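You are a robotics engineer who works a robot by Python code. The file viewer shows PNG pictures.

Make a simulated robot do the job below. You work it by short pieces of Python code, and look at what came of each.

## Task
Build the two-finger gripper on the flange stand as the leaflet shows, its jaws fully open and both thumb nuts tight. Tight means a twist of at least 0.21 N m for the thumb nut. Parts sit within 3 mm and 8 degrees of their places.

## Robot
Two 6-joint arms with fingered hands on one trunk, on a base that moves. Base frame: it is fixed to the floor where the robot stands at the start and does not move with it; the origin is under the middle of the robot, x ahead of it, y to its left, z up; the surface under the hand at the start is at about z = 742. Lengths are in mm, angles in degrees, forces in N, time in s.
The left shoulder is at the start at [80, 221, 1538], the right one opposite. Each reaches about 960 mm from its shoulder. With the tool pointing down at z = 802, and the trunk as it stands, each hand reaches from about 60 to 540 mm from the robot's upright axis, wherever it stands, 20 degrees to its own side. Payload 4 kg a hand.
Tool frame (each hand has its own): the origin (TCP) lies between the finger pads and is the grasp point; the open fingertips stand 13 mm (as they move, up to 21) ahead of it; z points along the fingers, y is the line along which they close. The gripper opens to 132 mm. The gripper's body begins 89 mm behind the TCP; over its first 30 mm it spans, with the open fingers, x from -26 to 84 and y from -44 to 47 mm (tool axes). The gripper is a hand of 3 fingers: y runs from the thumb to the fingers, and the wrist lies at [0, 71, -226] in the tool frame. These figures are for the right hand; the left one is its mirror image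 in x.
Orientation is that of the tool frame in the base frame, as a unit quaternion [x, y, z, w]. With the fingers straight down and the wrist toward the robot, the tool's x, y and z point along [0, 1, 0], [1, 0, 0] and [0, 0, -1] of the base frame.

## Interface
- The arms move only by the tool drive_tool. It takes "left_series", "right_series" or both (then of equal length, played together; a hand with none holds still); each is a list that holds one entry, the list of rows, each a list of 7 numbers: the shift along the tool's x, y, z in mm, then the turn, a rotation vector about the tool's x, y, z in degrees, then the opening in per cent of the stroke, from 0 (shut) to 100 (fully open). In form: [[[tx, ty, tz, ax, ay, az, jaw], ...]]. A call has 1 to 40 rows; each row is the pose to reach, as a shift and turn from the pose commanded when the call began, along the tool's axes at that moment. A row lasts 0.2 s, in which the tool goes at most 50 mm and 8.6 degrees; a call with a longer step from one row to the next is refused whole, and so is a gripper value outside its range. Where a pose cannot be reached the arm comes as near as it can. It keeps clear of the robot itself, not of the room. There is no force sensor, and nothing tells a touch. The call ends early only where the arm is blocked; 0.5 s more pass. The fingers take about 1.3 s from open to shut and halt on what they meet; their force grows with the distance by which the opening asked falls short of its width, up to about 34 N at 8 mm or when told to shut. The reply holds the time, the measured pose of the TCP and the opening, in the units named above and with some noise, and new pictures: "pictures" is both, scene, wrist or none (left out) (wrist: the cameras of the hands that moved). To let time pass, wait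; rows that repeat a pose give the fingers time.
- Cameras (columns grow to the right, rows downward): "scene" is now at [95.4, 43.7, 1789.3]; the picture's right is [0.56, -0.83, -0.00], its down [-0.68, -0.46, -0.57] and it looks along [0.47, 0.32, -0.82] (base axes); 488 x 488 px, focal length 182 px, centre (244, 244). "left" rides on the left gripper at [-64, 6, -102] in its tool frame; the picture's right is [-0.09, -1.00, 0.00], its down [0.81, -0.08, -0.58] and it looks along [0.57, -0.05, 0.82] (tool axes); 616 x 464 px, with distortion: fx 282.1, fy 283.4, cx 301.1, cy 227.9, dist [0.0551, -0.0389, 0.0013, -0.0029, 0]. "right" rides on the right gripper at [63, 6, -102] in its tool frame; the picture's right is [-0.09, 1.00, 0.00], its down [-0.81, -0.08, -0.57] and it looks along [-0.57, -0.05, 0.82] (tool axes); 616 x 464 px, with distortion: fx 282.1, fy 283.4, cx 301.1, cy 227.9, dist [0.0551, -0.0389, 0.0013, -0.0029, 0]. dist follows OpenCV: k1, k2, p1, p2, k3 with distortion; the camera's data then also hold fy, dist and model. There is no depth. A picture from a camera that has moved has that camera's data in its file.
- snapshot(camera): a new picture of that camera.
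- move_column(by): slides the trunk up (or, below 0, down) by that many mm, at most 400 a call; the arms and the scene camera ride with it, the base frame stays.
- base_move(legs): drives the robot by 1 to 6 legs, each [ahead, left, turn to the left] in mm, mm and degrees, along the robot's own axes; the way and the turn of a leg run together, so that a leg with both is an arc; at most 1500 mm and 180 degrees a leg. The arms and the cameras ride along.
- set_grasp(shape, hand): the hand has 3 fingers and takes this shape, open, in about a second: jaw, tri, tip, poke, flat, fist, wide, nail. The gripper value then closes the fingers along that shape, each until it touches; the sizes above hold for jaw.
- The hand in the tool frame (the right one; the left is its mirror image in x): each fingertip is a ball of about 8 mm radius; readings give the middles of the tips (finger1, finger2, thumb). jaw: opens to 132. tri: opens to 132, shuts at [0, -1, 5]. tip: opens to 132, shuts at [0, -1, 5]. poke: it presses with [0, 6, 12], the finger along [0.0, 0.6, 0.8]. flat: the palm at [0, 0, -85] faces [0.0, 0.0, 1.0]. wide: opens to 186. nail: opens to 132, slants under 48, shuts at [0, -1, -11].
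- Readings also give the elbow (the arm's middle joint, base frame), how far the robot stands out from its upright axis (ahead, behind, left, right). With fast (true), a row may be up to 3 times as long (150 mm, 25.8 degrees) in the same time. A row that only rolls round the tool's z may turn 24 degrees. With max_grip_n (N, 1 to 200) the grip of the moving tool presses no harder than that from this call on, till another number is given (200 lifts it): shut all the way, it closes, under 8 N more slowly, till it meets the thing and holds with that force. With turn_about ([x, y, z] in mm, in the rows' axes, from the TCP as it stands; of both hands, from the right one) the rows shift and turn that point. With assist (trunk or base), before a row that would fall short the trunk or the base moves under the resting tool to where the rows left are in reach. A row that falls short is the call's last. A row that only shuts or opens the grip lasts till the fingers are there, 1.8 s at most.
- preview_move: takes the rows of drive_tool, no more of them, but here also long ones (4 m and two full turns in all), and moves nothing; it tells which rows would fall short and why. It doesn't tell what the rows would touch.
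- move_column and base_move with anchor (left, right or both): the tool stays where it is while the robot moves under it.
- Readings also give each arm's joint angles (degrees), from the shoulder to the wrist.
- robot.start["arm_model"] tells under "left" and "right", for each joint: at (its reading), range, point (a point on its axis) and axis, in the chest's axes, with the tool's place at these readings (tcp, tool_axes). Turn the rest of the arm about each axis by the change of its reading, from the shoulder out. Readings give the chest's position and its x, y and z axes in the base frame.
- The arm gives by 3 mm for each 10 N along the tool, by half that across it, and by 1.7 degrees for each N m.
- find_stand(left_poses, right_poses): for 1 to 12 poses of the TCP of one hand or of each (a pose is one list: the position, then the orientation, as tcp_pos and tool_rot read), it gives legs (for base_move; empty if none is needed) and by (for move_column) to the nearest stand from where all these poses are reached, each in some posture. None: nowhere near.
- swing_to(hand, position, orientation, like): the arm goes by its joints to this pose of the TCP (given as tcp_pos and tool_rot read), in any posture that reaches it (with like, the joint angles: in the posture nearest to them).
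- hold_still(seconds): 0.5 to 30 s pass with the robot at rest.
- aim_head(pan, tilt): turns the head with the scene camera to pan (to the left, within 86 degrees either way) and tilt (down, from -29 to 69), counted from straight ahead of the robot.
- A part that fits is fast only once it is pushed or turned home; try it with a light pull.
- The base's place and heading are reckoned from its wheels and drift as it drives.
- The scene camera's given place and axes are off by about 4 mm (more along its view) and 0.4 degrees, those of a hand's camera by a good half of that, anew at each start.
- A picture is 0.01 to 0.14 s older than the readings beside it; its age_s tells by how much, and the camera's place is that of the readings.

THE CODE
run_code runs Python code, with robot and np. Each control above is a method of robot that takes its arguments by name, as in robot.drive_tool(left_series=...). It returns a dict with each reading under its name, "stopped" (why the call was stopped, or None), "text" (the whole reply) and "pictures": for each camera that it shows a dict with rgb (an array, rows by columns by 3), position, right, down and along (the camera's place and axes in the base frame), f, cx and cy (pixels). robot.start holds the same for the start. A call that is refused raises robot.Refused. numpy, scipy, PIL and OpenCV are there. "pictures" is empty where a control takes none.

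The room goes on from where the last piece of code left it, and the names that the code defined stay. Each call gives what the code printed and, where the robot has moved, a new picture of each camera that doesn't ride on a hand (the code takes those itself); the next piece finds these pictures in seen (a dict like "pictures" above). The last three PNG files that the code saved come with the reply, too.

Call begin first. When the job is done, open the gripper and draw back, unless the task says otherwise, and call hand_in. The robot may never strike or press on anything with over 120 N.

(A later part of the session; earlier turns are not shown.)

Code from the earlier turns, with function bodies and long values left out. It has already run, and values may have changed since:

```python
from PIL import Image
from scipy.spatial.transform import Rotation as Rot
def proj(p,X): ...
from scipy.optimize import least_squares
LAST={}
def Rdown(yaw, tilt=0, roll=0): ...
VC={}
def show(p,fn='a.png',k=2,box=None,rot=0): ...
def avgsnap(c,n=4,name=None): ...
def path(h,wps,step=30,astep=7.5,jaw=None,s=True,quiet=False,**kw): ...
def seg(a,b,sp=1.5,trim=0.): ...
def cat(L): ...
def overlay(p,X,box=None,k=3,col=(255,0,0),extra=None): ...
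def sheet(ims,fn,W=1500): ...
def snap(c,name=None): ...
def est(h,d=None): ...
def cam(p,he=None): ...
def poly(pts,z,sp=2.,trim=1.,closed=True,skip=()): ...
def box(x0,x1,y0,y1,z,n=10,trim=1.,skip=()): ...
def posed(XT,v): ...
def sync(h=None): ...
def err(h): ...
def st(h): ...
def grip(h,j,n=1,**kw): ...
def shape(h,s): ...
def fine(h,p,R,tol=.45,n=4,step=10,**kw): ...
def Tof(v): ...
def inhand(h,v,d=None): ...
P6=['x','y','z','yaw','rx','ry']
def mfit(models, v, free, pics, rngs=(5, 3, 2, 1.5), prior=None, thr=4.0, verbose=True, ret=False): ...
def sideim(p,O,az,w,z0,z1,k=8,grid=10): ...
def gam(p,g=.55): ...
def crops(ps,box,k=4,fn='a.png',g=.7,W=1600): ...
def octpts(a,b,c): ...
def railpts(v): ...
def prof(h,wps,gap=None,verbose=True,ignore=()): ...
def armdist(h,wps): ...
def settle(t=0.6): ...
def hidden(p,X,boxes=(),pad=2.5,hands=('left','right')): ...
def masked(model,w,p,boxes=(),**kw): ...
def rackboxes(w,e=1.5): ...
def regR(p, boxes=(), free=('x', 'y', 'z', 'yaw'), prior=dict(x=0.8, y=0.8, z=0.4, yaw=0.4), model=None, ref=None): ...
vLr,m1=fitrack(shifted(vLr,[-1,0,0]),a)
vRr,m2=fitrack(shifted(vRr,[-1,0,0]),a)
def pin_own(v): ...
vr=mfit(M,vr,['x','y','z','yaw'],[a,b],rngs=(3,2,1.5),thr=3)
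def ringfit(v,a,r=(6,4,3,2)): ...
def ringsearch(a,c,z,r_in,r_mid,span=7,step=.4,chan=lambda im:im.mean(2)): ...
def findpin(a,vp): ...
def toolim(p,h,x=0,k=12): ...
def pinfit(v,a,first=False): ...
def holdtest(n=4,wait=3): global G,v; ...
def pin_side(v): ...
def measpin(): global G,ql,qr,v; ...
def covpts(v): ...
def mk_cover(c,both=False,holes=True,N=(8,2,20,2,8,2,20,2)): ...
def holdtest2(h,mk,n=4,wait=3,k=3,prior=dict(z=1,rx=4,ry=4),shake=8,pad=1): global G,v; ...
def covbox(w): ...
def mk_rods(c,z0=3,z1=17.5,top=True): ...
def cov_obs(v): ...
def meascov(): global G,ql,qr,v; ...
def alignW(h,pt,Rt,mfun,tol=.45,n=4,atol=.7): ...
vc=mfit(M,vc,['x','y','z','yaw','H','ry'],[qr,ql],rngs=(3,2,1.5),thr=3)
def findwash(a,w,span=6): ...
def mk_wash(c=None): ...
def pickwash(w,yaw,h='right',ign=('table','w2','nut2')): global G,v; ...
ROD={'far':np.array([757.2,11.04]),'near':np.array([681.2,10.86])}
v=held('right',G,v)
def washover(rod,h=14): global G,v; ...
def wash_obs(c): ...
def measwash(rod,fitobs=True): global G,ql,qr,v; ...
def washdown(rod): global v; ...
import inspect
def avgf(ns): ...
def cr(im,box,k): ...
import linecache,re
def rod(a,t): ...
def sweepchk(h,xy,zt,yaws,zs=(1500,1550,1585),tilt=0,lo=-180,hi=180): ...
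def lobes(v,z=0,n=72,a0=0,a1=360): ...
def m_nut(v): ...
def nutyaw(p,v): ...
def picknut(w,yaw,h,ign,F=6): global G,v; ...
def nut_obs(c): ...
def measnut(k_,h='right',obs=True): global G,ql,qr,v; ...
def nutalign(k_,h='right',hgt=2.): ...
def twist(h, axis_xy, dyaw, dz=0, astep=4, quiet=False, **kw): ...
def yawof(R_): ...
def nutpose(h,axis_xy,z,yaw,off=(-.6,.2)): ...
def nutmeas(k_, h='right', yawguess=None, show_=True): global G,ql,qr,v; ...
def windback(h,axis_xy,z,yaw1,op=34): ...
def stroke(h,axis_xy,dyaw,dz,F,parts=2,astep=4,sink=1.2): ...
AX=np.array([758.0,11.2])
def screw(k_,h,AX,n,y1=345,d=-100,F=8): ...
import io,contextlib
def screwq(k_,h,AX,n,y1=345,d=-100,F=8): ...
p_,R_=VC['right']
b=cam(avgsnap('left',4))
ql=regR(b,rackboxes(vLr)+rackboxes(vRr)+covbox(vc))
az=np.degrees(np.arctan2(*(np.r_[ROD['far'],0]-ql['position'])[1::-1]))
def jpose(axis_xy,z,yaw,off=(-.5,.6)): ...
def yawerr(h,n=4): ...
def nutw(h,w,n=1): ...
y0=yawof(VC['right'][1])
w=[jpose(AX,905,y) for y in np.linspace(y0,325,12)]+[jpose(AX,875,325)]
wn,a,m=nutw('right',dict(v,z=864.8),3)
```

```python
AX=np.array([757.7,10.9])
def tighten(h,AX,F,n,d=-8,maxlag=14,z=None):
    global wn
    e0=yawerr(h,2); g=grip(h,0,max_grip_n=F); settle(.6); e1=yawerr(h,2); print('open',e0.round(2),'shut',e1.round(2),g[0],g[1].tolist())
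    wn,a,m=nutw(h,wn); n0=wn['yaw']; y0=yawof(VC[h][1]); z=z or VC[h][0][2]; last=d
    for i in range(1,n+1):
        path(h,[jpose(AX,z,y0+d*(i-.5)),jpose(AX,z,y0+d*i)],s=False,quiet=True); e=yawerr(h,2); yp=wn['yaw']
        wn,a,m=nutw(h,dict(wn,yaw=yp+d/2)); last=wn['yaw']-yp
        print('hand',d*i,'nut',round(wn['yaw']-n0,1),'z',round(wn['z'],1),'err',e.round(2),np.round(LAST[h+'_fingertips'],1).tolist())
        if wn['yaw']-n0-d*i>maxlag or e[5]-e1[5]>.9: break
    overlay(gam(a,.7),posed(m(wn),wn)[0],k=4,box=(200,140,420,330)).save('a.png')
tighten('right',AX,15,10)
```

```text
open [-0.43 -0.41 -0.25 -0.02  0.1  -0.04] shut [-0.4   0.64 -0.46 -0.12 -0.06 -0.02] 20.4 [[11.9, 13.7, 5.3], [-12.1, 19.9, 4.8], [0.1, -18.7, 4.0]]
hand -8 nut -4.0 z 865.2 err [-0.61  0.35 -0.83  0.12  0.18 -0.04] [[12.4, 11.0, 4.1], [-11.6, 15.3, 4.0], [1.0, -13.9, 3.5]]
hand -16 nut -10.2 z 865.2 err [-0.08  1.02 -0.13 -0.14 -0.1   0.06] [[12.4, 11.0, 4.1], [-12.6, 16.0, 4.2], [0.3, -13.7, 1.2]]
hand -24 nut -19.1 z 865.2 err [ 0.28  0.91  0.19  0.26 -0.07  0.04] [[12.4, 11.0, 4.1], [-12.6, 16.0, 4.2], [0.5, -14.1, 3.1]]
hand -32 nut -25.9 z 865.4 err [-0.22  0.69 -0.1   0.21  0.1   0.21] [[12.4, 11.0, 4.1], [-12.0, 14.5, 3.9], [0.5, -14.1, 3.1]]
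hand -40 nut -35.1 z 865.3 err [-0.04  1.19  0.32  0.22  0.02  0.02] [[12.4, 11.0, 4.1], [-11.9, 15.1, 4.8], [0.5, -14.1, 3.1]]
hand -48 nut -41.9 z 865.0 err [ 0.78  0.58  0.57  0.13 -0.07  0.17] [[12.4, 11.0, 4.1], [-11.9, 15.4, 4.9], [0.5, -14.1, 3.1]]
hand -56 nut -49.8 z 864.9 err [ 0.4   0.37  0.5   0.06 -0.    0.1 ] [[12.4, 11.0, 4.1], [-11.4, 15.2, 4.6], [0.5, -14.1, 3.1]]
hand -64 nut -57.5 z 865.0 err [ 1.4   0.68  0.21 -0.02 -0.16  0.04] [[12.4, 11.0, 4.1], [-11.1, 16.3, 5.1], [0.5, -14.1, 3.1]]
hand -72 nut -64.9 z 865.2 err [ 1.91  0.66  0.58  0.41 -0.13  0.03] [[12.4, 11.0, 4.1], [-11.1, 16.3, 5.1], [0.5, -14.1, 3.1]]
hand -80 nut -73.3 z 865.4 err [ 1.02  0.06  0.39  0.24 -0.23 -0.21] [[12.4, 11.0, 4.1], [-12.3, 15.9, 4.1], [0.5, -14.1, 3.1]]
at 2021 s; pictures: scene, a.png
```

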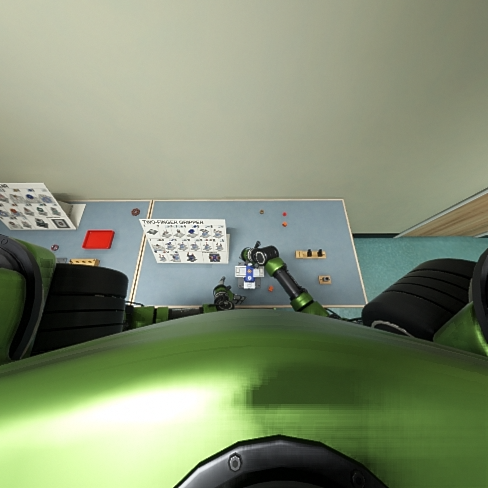

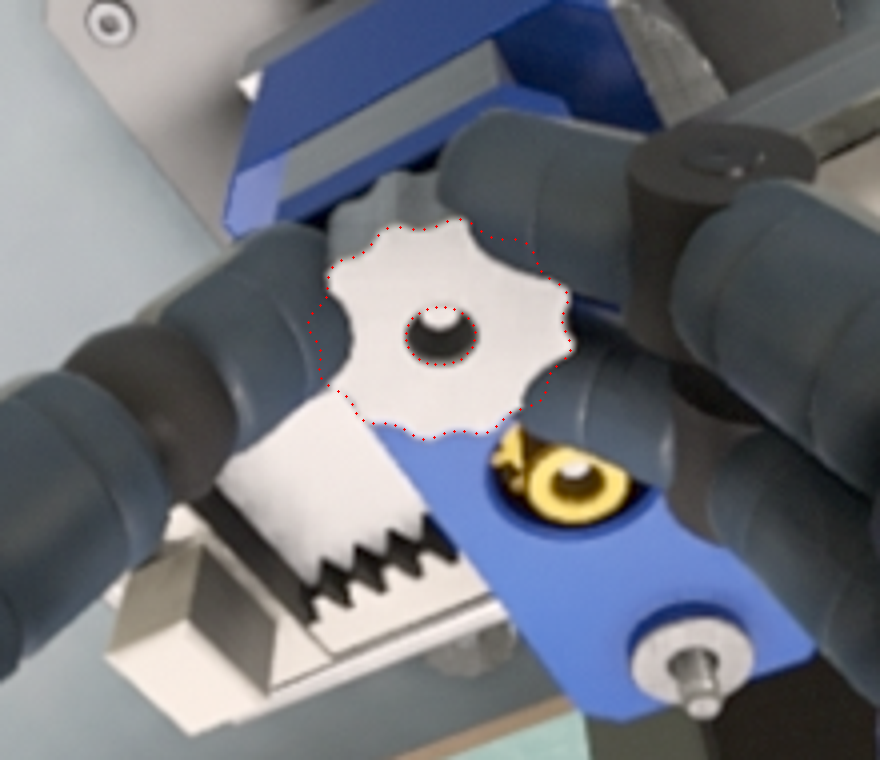

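```python
IGN=('table','rod1','rod2','cover','shaft','ears','rail','housing')
def jback(h,AX,z,y1,op=36):
    sync(h); grip(h,op/1.32); settle(.5); y0=yawof(VC[h][1]); d=(y1-y0)%360; n=int(np.ceil(d/7.5))
    w=[jpose(AX,z+1.2,y0+d*i/n) for i in range(0,n+1)]; assert prof(h,w,ignore=IGN,verbose=False)>12
    path(h,w,s=False,astep=8.4,step=10,quiet=True); fine(h,*jpose(AX,z,y1),tol=.8,n=2)
def tighten(h,AX,F,n,d=-12,maxlag=14,z=None):
    global wn
    wn,a,m=nutw(h,wn); n0=wn['yaw']
    e0=yawerr(h,1); g=grip(h,0,max_grip_n=F); settle(.6); e1=yawerr(h,1); print('nut',round(n0,1),'open',e0.round(2),'shut',e1.round(2),g[0])
    wn,a,m=nutw(h,wn); n0=wn['yaw']; y0=yawof(VC[h][1]); z=z or VC[h][0][2]; stalled=False
    for i in range(1,n+1):
        path(h,[jpose(AX,z,y0+d*(i-.5)),jpose(AX,z,y0+d*i)],s=False,quiet=True); e=yawerr(h,1); yp=wn['yaw']
        wn,a,m=nutw(h,dict(wn,yaw=yp+d/2))
        print('  hand',d*i,'nut',round(wn['yaw']-n0,1),'z',round(wn['z'],1),'err',e.round(2),np.round(LAST[h+'_fingertips'],1)[:,:2].tolist())
        if wn['yaw']-n0-d*i>maxlag or e[5]-e1[5]>.9: stalled=True; break
    overlay(gam(a,.7),posed(m(wn),wn)[0],k=4,box=(200,140,420,330)).save('a.png'); return stalled
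for it in range(3):
    jback('right',AX,864.8,330)
    if tighten('right',AX,12,7): break
```

```text
right at [758.07  12.13 865.19] err [0.64 0.49 0.39] [ 0.32  0.14 -0.05] tries 2
nut -1477.0 open [ 0.68  0.49  0.37  0.32  0.14 -0.05] shut [ 1.85 -0.67  1.37 -0.34 -0.14  0.37] 31.0
  hand -12 nut -2.1 z 865.3 err [-4.53 -3.86 -0.42 -0.14  0.3   0.29] [[11.8, -15.6], [-12.1, 6.0], [0.1, -14.0]]
  hand -24 nut -4.5 z 865.2 err [-3.96 -2.05  0.35 -0.31  0.3   0.44] [[11.8, -15.6], [-12.1, 0.2], [0.2, -12.2]]
at 2044 s; pictures: scene, a.png
```

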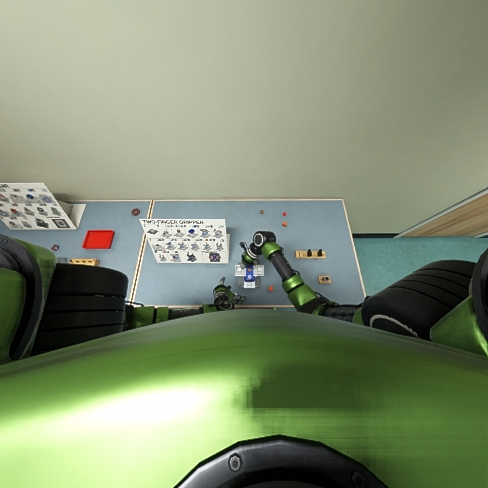

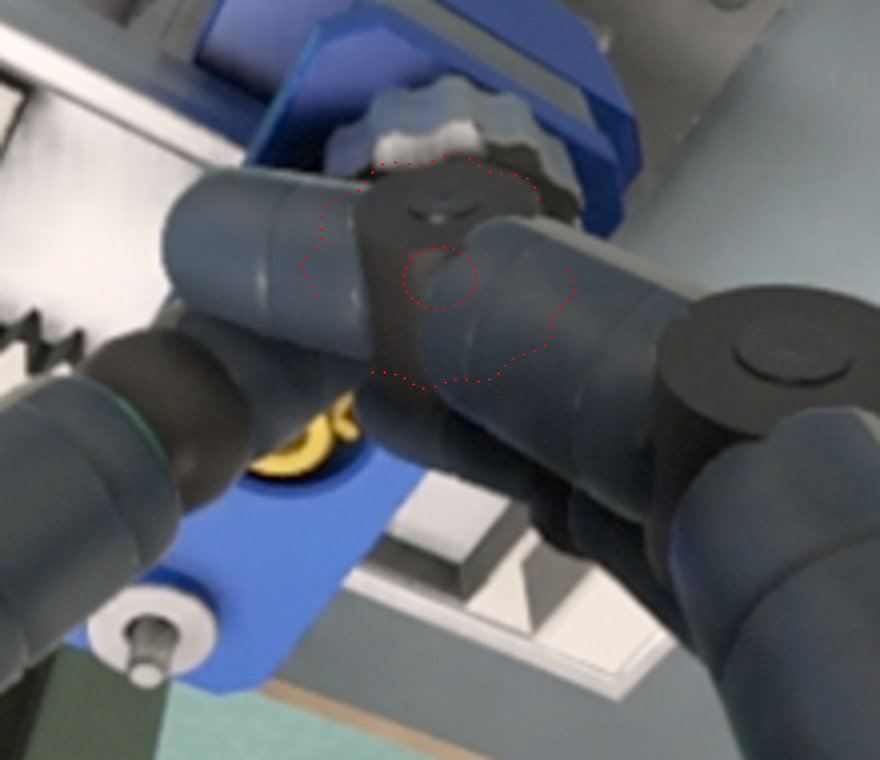

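```python
print(LAST['right_fingertips']); print(grip('right',40/1.32)); settle(.6); st('right')
p_,R_=VC['right']; path('right',[(p_+[0,0,20],R_),(p_+[0,0,45],R_)],s=False,step=5,quiet=True); settle(.5); st('right')
a=cam(avgsnap('right',3)); b=cam(avgsnap('left',3)); bx=rackboxes(vLr)+rackboxes(vRr)+covbox(vc); ql=regR(b,bx); qr=regR(a,bx)
sheet(crops([a],(130,60,480,330),k=3,fn=None)+crops([b],(220,140,420,330),k=4,fn=None),'a.png',1900)
sheet([sideim(gam(ql,.6),ROD['far'],az,25,838,872,k=18,grid=5),sideim(gam(ql,.6),ROD['near'],az,25,838,872,k=18,grid=5)],'b.png',1900)
```

```text
[[11.8, -15.6, -2.7], [-12.1, 0.2, 2.8], [0.2, -12.2, 0.6]]
(42.7, array([[ 12.5,  33. ,   5.6],
       [-11.9,  30.4,   6.3],
       [ -0.2, -28.8,   3.2]]))
right p [756.91   8.94 863.31] err [-0.85 -2.74 -1.49] [-0.5   0.21  0.04] gap 39.7 q [-26  -5   0  86  39 -90  77]
right p [756.54   9.4  908.05] err [-1.21 -2.28 -1.75] [-0.51  0.21  0.13] gap 39.7 q [-26  -7   0  95  39 -95  82]
reg left [-0.43  0.02 -0.18] 0.03 92
reg right [ 0.01 -0.   -0.03] -0.1 76
at 2049 s; pictures: scene, a.png, b.png
```

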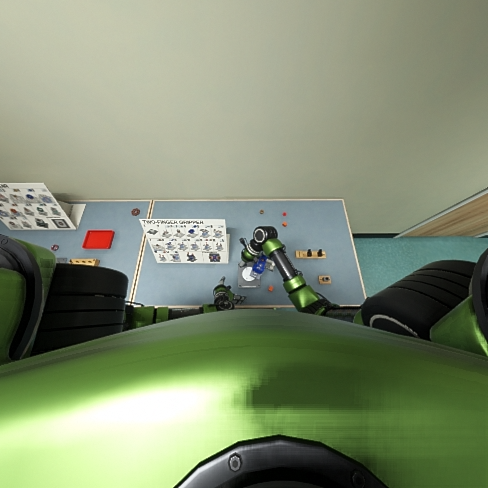

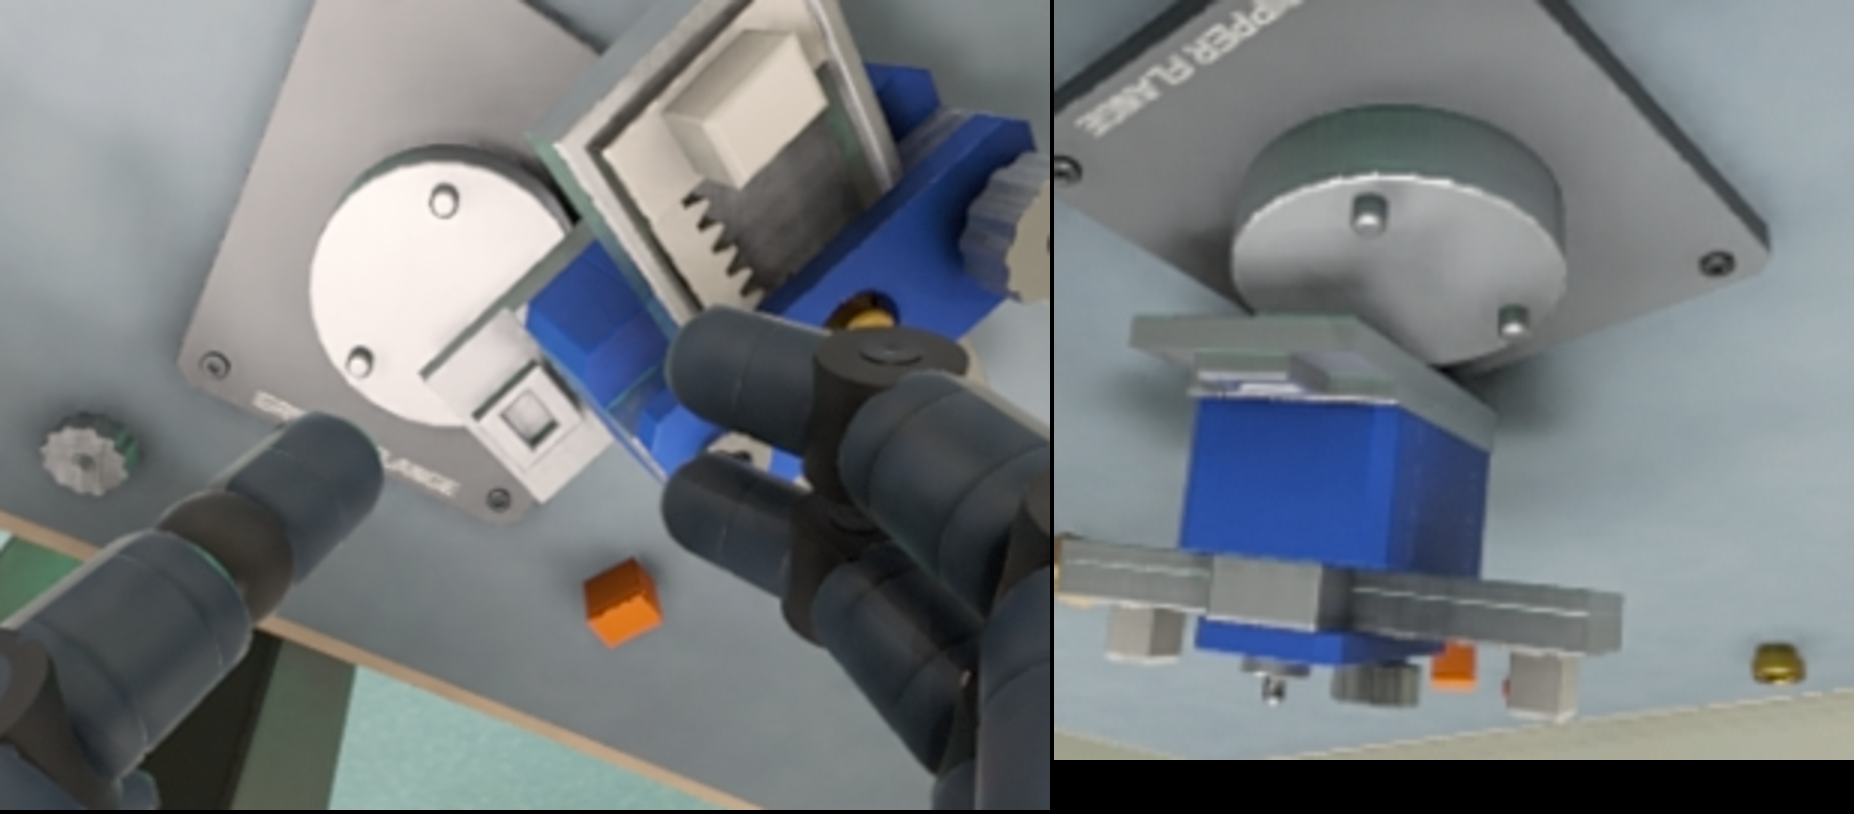

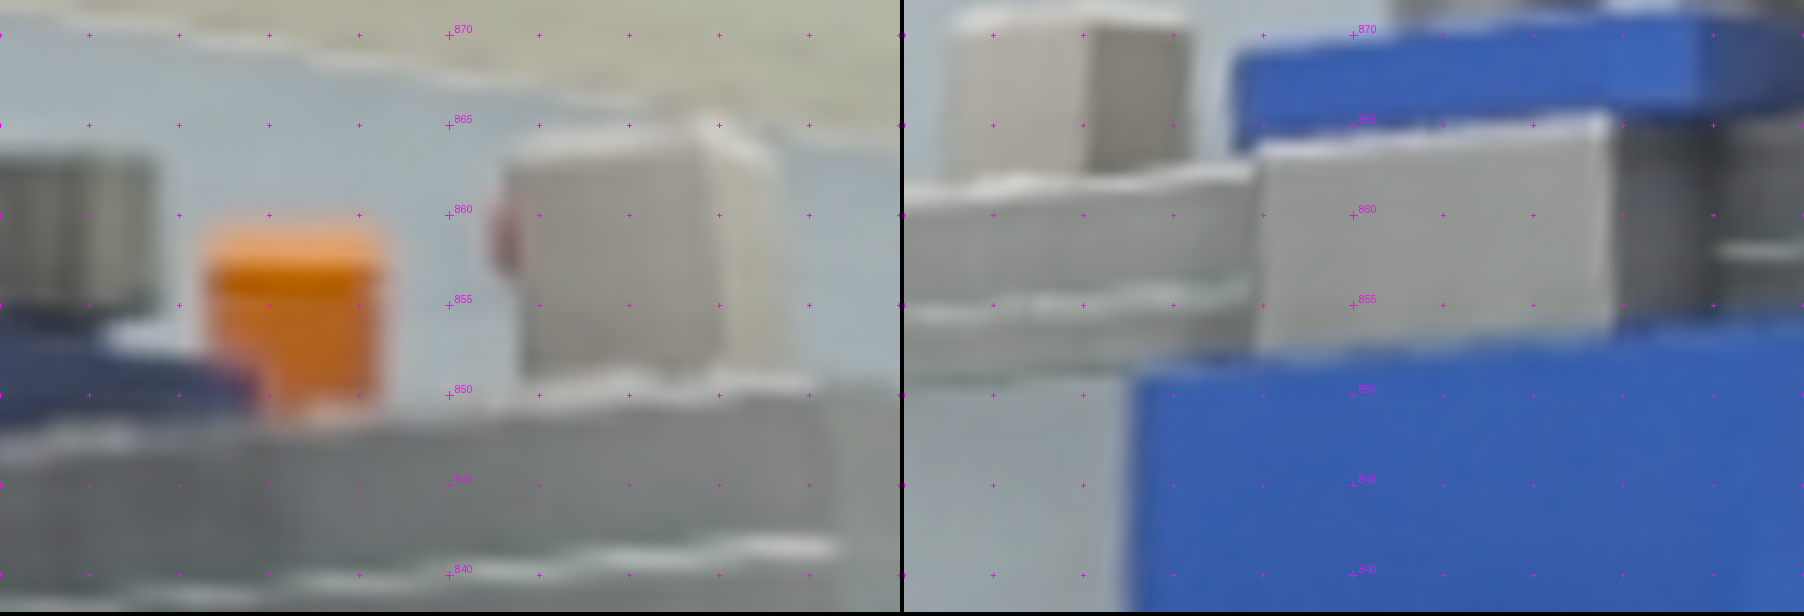

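```python
A0,B0=a,b
a=cam(snap('right')); b=cam(snap('left'))
sheet([Image.fromarray(gam(q,.8)['rgb']).resize((924,696),Image.BICUBIC) for q in (A0,B0,a,b)],'a.png',1900)
show(seen['scene'],'b.png',k=8,box=(190,200,330,320))
st('right'); print(LAST['right_fingertips'])
```

```text
right p [756.54   9.4  908.05] err [-1.21 -2.28 -1.75] [-0.51  0.21  0.13] gap 39.7 q [-26  -7   0  95  39 -95  82]
[[12.3, 29.5, 4.3], [-11.6, 28.3, 5.2], [-0.2, -28.8, 3.2]]
at 2049 s; pictures: a.png, b.png
```

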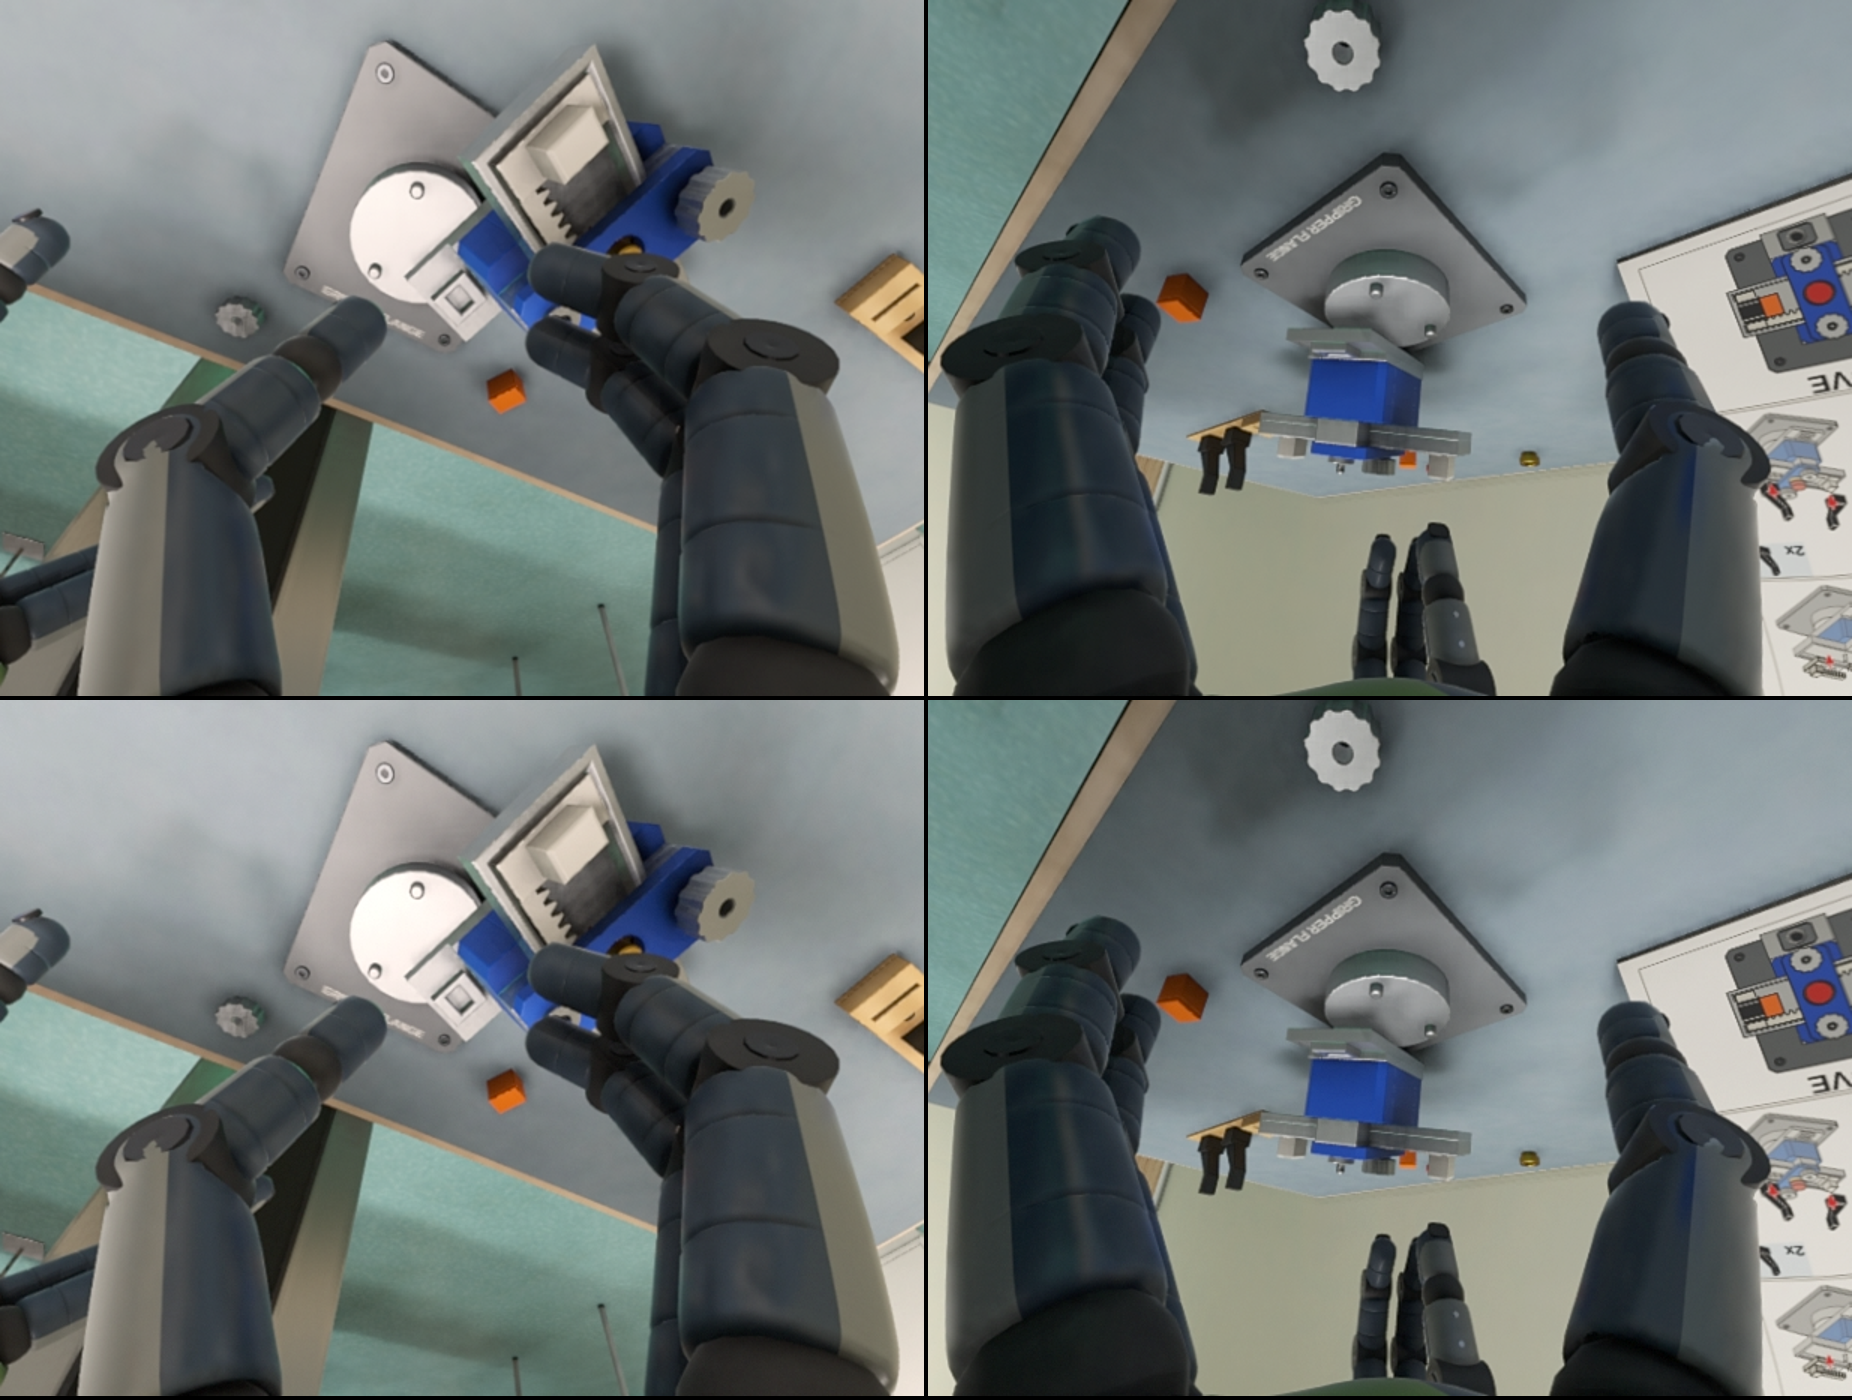

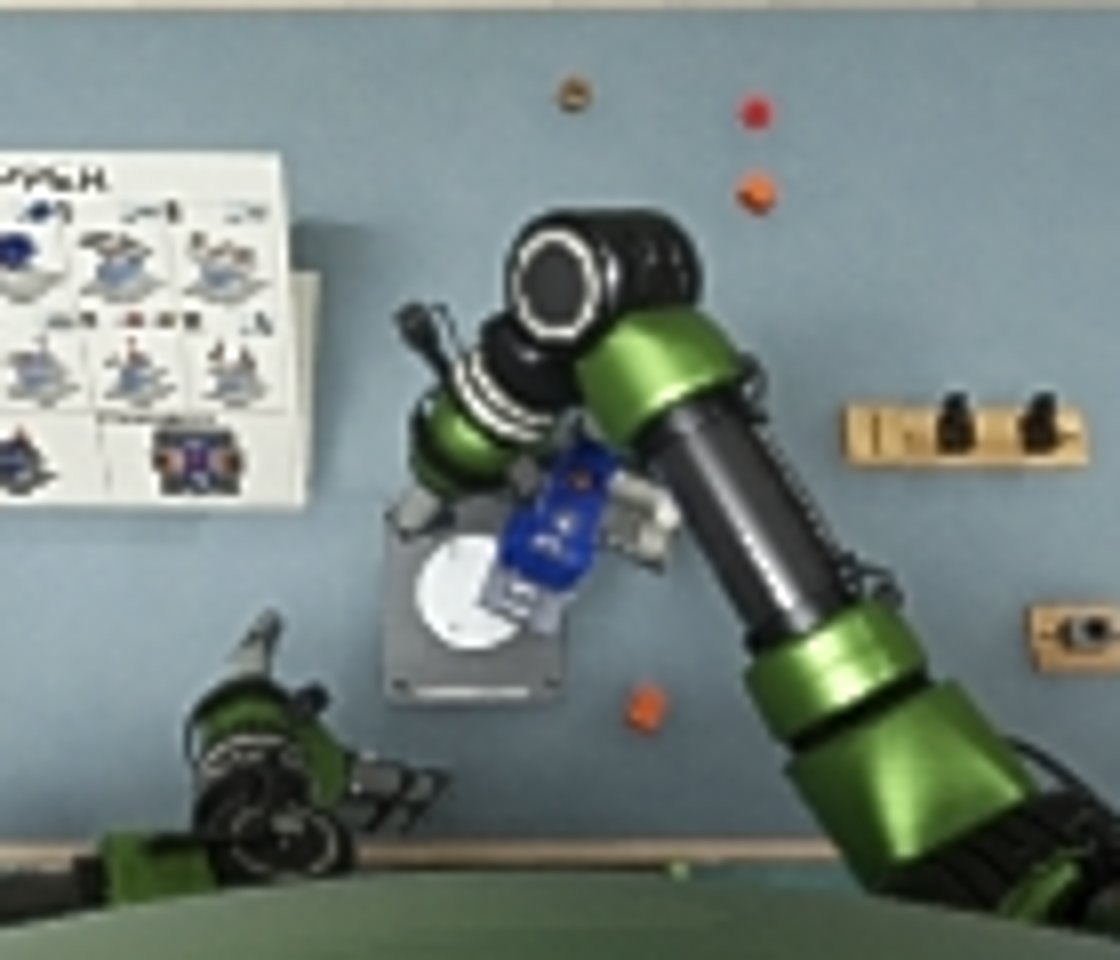

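```python
defs=[]
for k in list(linecache.cache):
    if k.startswith('code'):
        for l_ in linecache.cache[k][2]:
            m_=re.match(r'def (\w+)\((.*)\):',l_)
            if m_: defs.append(m_.group(1))
print(sorted(set(defs)))
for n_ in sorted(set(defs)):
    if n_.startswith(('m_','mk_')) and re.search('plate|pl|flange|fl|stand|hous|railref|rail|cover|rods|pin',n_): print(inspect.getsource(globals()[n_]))
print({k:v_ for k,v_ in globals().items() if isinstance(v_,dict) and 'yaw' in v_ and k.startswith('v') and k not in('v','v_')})
```

```text
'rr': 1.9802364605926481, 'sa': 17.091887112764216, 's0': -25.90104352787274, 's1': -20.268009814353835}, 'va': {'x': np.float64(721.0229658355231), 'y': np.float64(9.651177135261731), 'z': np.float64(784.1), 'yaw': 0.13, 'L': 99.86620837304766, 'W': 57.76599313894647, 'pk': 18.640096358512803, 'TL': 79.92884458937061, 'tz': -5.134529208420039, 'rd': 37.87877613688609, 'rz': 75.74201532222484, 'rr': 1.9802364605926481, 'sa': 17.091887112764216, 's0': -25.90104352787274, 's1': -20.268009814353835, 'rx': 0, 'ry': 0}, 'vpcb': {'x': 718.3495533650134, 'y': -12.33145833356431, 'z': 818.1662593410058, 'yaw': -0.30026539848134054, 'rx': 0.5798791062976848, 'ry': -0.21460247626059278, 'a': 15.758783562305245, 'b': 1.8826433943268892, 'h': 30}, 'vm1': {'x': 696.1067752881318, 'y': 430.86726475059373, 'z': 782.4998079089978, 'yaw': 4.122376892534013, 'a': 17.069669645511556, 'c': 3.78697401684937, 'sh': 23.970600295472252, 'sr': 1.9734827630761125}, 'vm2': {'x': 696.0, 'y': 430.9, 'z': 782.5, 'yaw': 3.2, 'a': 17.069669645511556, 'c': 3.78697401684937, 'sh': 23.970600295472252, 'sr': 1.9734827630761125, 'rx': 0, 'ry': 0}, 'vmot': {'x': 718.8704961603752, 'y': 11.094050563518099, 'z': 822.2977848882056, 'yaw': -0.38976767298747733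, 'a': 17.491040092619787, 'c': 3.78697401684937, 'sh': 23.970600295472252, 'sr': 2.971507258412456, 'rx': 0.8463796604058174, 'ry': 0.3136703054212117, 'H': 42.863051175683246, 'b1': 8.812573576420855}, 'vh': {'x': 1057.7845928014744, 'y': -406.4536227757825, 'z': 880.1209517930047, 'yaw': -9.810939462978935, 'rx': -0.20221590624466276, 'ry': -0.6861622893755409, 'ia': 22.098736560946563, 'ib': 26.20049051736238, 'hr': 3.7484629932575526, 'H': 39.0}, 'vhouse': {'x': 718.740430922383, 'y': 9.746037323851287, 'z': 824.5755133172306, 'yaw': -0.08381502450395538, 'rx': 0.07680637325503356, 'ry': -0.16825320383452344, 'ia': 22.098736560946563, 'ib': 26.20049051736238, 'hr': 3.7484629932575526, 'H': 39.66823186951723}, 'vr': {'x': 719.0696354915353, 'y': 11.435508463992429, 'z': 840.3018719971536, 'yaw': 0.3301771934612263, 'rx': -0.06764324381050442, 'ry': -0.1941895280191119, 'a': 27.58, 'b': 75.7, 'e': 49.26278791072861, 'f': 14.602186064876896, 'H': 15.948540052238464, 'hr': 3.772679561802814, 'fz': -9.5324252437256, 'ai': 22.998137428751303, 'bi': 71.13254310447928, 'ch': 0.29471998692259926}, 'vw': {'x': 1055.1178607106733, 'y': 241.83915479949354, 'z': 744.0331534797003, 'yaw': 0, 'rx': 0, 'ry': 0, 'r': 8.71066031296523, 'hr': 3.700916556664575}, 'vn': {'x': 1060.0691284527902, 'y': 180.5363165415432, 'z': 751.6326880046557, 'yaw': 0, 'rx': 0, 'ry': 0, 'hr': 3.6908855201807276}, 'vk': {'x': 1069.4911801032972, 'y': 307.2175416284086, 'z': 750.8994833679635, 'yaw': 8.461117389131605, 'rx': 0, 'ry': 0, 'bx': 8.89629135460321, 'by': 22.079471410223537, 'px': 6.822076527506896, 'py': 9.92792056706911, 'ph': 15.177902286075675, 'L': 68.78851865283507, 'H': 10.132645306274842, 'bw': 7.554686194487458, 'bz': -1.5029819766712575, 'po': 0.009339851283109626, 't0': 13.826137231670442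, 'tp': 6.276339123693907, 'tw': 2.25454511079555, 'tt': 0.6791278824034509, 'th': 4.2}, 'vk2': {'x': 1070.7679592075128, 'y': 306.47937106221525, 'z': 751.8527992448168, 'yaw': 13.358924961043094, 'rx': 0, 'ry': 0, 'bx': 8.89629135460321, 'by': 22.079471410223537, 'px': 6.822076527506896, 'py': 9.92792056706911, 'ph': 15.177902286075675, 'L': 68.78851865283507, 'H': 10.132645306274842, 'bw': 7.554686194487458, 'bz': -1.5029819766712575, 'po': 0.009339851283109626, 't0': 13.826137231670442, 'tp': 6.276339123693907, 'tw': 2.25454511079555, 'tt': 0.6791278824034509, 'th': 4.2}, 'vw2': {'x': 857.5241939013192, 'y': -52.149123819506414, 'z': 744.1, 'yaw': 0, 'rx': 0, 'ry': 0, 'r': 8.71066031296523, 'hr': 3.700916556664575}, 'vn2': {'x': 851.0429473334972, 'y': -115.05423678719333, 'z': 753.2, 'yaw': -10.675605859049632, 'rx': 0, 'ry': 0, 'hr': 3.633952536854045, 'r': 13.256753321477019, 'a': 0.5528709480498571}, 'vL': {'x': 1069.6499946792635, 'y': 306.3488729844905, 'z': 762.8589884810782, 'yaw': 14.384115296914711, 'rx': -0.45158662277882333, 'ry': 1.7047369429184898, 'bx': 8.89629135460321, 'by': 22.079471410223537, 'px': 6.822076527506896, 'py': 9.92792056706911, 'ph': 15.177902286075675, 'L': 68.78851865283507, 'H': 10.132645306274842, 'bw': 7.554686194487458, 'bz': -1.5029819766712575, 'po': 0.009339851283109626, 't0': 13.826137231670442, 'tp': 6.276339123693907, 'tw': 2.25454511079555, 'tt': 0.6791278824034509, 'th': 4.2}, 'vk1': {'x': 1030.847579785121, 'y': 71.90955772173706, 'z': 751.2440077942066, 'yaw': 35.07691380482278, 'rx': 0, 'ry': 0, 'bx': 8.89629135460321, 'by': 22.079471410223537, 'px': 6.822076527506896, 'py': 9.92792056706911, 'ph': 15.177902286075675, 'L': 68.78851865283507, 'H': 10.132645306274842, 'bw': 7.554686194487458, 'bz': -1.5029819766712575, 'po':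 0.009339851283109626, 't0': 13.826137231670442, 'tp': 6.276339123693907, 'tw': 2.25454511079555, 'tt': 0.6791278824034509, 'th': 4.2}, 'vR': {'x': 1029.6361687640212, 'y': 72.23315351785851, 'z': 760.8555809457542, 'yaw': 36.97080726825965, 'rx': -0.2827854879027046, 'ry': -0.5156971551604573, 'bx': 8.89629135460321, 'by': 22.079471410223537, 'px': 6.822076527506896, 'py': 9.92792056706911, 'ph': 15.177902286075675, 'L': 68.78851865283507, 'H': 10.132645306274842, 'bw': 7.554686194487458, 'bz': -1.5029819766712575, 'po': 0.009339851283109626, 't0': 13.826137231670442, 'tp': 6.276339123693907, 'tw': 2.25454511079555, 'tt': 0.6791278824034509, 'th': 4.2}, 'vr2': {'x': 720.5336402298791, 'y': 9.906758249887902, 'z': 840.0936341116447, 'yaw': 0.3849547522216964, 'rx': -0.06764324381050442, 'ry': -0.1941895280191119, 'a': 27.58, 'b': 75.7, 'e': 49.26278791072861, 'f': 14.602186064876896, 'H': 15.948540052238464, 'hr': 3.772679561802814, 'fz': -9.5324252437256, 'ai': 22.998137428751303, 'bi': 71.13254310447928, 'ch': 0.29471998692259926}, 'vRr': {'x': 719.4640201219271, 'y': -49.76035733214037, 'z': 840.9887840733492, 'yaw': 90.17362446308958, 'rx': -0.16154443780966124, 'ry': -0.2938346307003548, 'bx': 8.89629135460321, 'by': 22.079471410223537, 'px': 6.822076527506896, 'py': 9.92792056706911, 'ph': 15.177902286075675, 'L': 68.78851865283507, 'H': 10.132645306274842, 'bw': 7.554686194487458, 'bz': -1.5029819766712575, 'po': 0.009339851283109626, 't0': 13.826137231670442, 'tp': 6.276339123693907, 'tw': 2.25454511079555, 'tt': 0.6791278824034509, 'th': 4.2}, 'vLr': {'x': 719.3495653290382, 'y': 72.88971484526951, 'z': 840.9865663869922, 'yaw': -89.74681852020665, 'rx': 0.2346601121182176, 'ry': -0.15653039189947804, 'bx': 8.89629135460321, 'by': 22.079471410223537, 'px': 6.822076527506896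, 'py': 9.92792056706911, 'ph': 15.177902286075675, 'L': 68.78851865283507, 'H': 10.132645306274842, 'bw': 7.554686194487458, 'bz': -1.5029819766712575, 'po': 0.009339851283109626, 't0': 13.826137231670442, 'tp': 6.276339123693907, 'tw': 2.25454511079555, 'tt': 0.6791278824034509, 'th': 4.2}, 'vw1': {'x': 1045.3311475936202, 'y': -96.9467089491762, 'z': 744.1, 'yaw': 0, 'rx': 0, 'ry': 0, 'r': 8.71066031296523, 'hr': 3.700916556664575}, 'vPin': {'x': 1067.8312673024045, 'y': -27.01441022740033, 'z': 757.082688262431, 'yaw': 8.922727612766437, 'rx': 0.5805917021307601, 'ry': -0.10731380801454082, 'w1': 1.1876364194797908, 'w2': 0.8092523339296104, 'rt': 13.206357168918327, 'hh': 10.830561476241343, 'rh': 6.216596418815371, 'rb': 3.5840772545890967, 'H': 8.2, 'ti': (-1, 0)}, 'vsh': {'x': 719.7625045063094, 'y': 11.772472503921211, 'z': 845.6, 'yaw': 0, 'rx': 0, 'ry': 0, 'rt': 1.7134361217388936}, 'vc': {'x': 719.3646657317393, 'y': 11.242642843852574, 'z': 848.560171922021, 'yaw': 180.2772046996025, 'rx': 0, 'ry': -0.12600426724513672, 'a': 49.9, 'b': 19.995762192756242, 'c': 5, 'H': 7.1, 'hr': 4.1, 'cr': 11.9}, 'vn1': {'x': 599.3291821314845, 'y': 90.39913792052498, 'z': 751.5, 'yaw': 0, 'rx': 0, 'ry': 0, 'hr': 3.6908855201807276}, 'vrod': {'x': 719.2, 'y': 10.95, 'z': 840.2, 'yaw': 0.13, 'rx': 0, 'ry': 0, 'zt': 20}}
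at 2049 s; pictures: none, as the robot has not moved
```

```python
# assembly frame: middle of the plate's top; heights from the seated state
ZR=840.3-784.1
def boxedges(lo,hi,sp=3.5,trim=1.5):
    lo=np.array(lo,float);hi=np.array(hi,float); L=[]
    for ax in range(3):
        o=[k for k in range(3) if k!=ax]
        for s in (0,1):
            for t in (0,1):
                a=lo.copy();b=lo.copy(); b[ax]=hi[ax]
                for k,u in zip(o,(s,t)): a[k]=b[k]=(hi if u else lo)[k]
                L.append(seg(a,b,-max(2,int((hi[ax]-lo[ax])/sp)),trim))
    return cat(L)
def prismedges(pts,z0,z1,sp=3.5,trim=1.2,vert=True):
    L=[]
    for i in range(len(pts)):
        a,b=pts[i],pts[(i+1)%len(pts)]; n=int(np.hypot(a[0]-b[0],a[1]-b[1])/sp)
        if n>=2: L+=[seg([*a,z],[*b,z],-n,trim) for z in (z0,z1)]
        if vert: L.append(seg([*a,z0],[*a,z1],-max(2,int((z1-z0)/sp)),trim))
    return cat(L)
def asm_parts(v):
    t=v['t']
    return dict(plate=cat([prismedges([(50,-28.9),(50,28.9),(-80,28.9),(-80,-28.9)],-t,-t,vert=False),poly([(-52,28.9),(-80,28.9),(-80,-28.9),(-52,-28.9)],-5.1,-10,2,closed=False),
               seg([-80,28.9,-t],[-80,28.9,-5.1],-3,1),seg([-80,-28.9,-t],[-80,-28.9,-5.1],-3,1),seg([50,28.9,-t],[50,28.9,0],-3,1),seg([50,-28.9,-t],[50,-28.9,0],-3,1)]),
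      house=prismedges(octpts(50,29,5),.3,40.3),rail=cat([prismedges(railpts(vr),ZR-15.95,ZR),box(-23,23,-71.1,71.1,ZR,20,2)]),cover=prismedges(octpts(49.9,20,5),ZR+1,ZR+8.1,vert=False))
def asm_boxes(w):
    e=.9
    B=[((-80,-28.9,-w['t']),(50,28.9,-5.1)),((-50,-28.9,-6),(50,28.9,0)),((-50,-24,-1),(50,24,41)),((-45,-29,-1),(45,29,41)),((-47.5,-26.5,-1),(47.5,26.5,41)),((-27.6,-75.7,ZR-16),(27.6,75.7,ZR)),((-49.3,-14.6,ZR-17),(49.3,14.6,ZR+1)),((-50,-20,ZR),(50,20,ZR+8.1)),
       ((-10,54.5,ZR-1),(10,68,ZR+17)),((-10,-68,ZR-1),(10,-54.5,ZR+17)),((25,-13,ZR+10),(51,13,ZR+25)),((-77,-15,-6),(-54,15,0))]
    return [(w,np.array(lo)+e,np.array(hi)-e) for lo,hi in B]
def hid2(p,X,boxes):
    o=np.array(p['position']); D=X-o; L=np.linalg.norm(D,axis=1); D=D/L[:,None]; hid=hidden(p,X,())
    for w,lo,hi in boxes:
        c,R=Tof(w); oo=R.T@(o-c); dd=D@R
        with np.errstate(divide='ignore',invalid='ignore'): t1=(lo-oo)/dd; t2=(hi-oo)/dd
        ta=np.minimum(t1,t2).max(1); tb=np.maximum(t1,t2).min(1); hid|=(ta<tb)&(ta<L)&(tb>0)
    return hid
def mk_asm(p,w,parts=('plate','house','rail','cover')):
    full=lambda v:cat([asm_parts(v)[k] for k in parts]) if False else (lambda d:cat([d[k] for k in parts]))(asm_parts(v))
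    X=posed(full(w),w)[0]; keep=~hid2(p,X,asm_boxes(w)); uv=proj(p,X); keep&=(uv[:,0]>8)&(uv[:,0]<608)&(uv[:,1]>8)&(uv[:,1]<456)
    def m(v): X,T=full(v); return X[keep],T[keep]
    return m
Pm=np.array([[38,0,81],[-65,0,-1],[0,61.4,72]]); UV=[((485,138),(301,314.5)),((306.7,200),(268,232)),((388,90),(342,318))]
def pnp(x): 
    X=Pm@Rot.from_euler('ZYX',x[3:],degrees=True).as_matrix().T+x[:3]
    return np.r_[(proj(a,X)-[u[0] for u in UV]).ravel(),(proj(b,X)-[u[1] for u in UV]).ravel()]
s_=least_squares(pnp,[750,-30,780,-25,15,0]); print(s_.x,s_.fun)
vA=dict(zip(['x','y','z','yaw','ry','rx'],s_.x),t=12.)
for i in range(2):
    M=[mk_asm(q,vA) for q in (a,b)]; vA=mfit(M,vA,P6,[a,b],rngs=(5,3,2,1.5) if i==0 else (2,1.5),thr=3)
sheet([overlay(gam(q,.8),posed(m_(vA),vA)[0],k=k_) for q,m_,k_ in zip((a,b),M,(4,5))],'a.png',1900)
```

```text
[767.59 -46.65 772.88 -21.91  18.66   7.72] [ 0.93 -0.45  0.36 -0.03 -0.93  1.97 -1.49 -0.57  3.35  3.02  0.94 -2.93]
{'x': 768.18, 'y': -44.95, 'z': 773.94, 'yaw': -21.03, 'rx': 8.94, 'ry': 17.23} [(335, 0.38, 0.7), (554, 0.49, 0.6)]
{'x': 768.21, 'y': -44.97, 'z': 774.01, 'yaw': -21.03, 'rx': 8.9, 'ry': 17.17} [(337, 0.37, 0.71), (580, 0.5, 0.6)]
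at 2049 s; pictures: a.png
```

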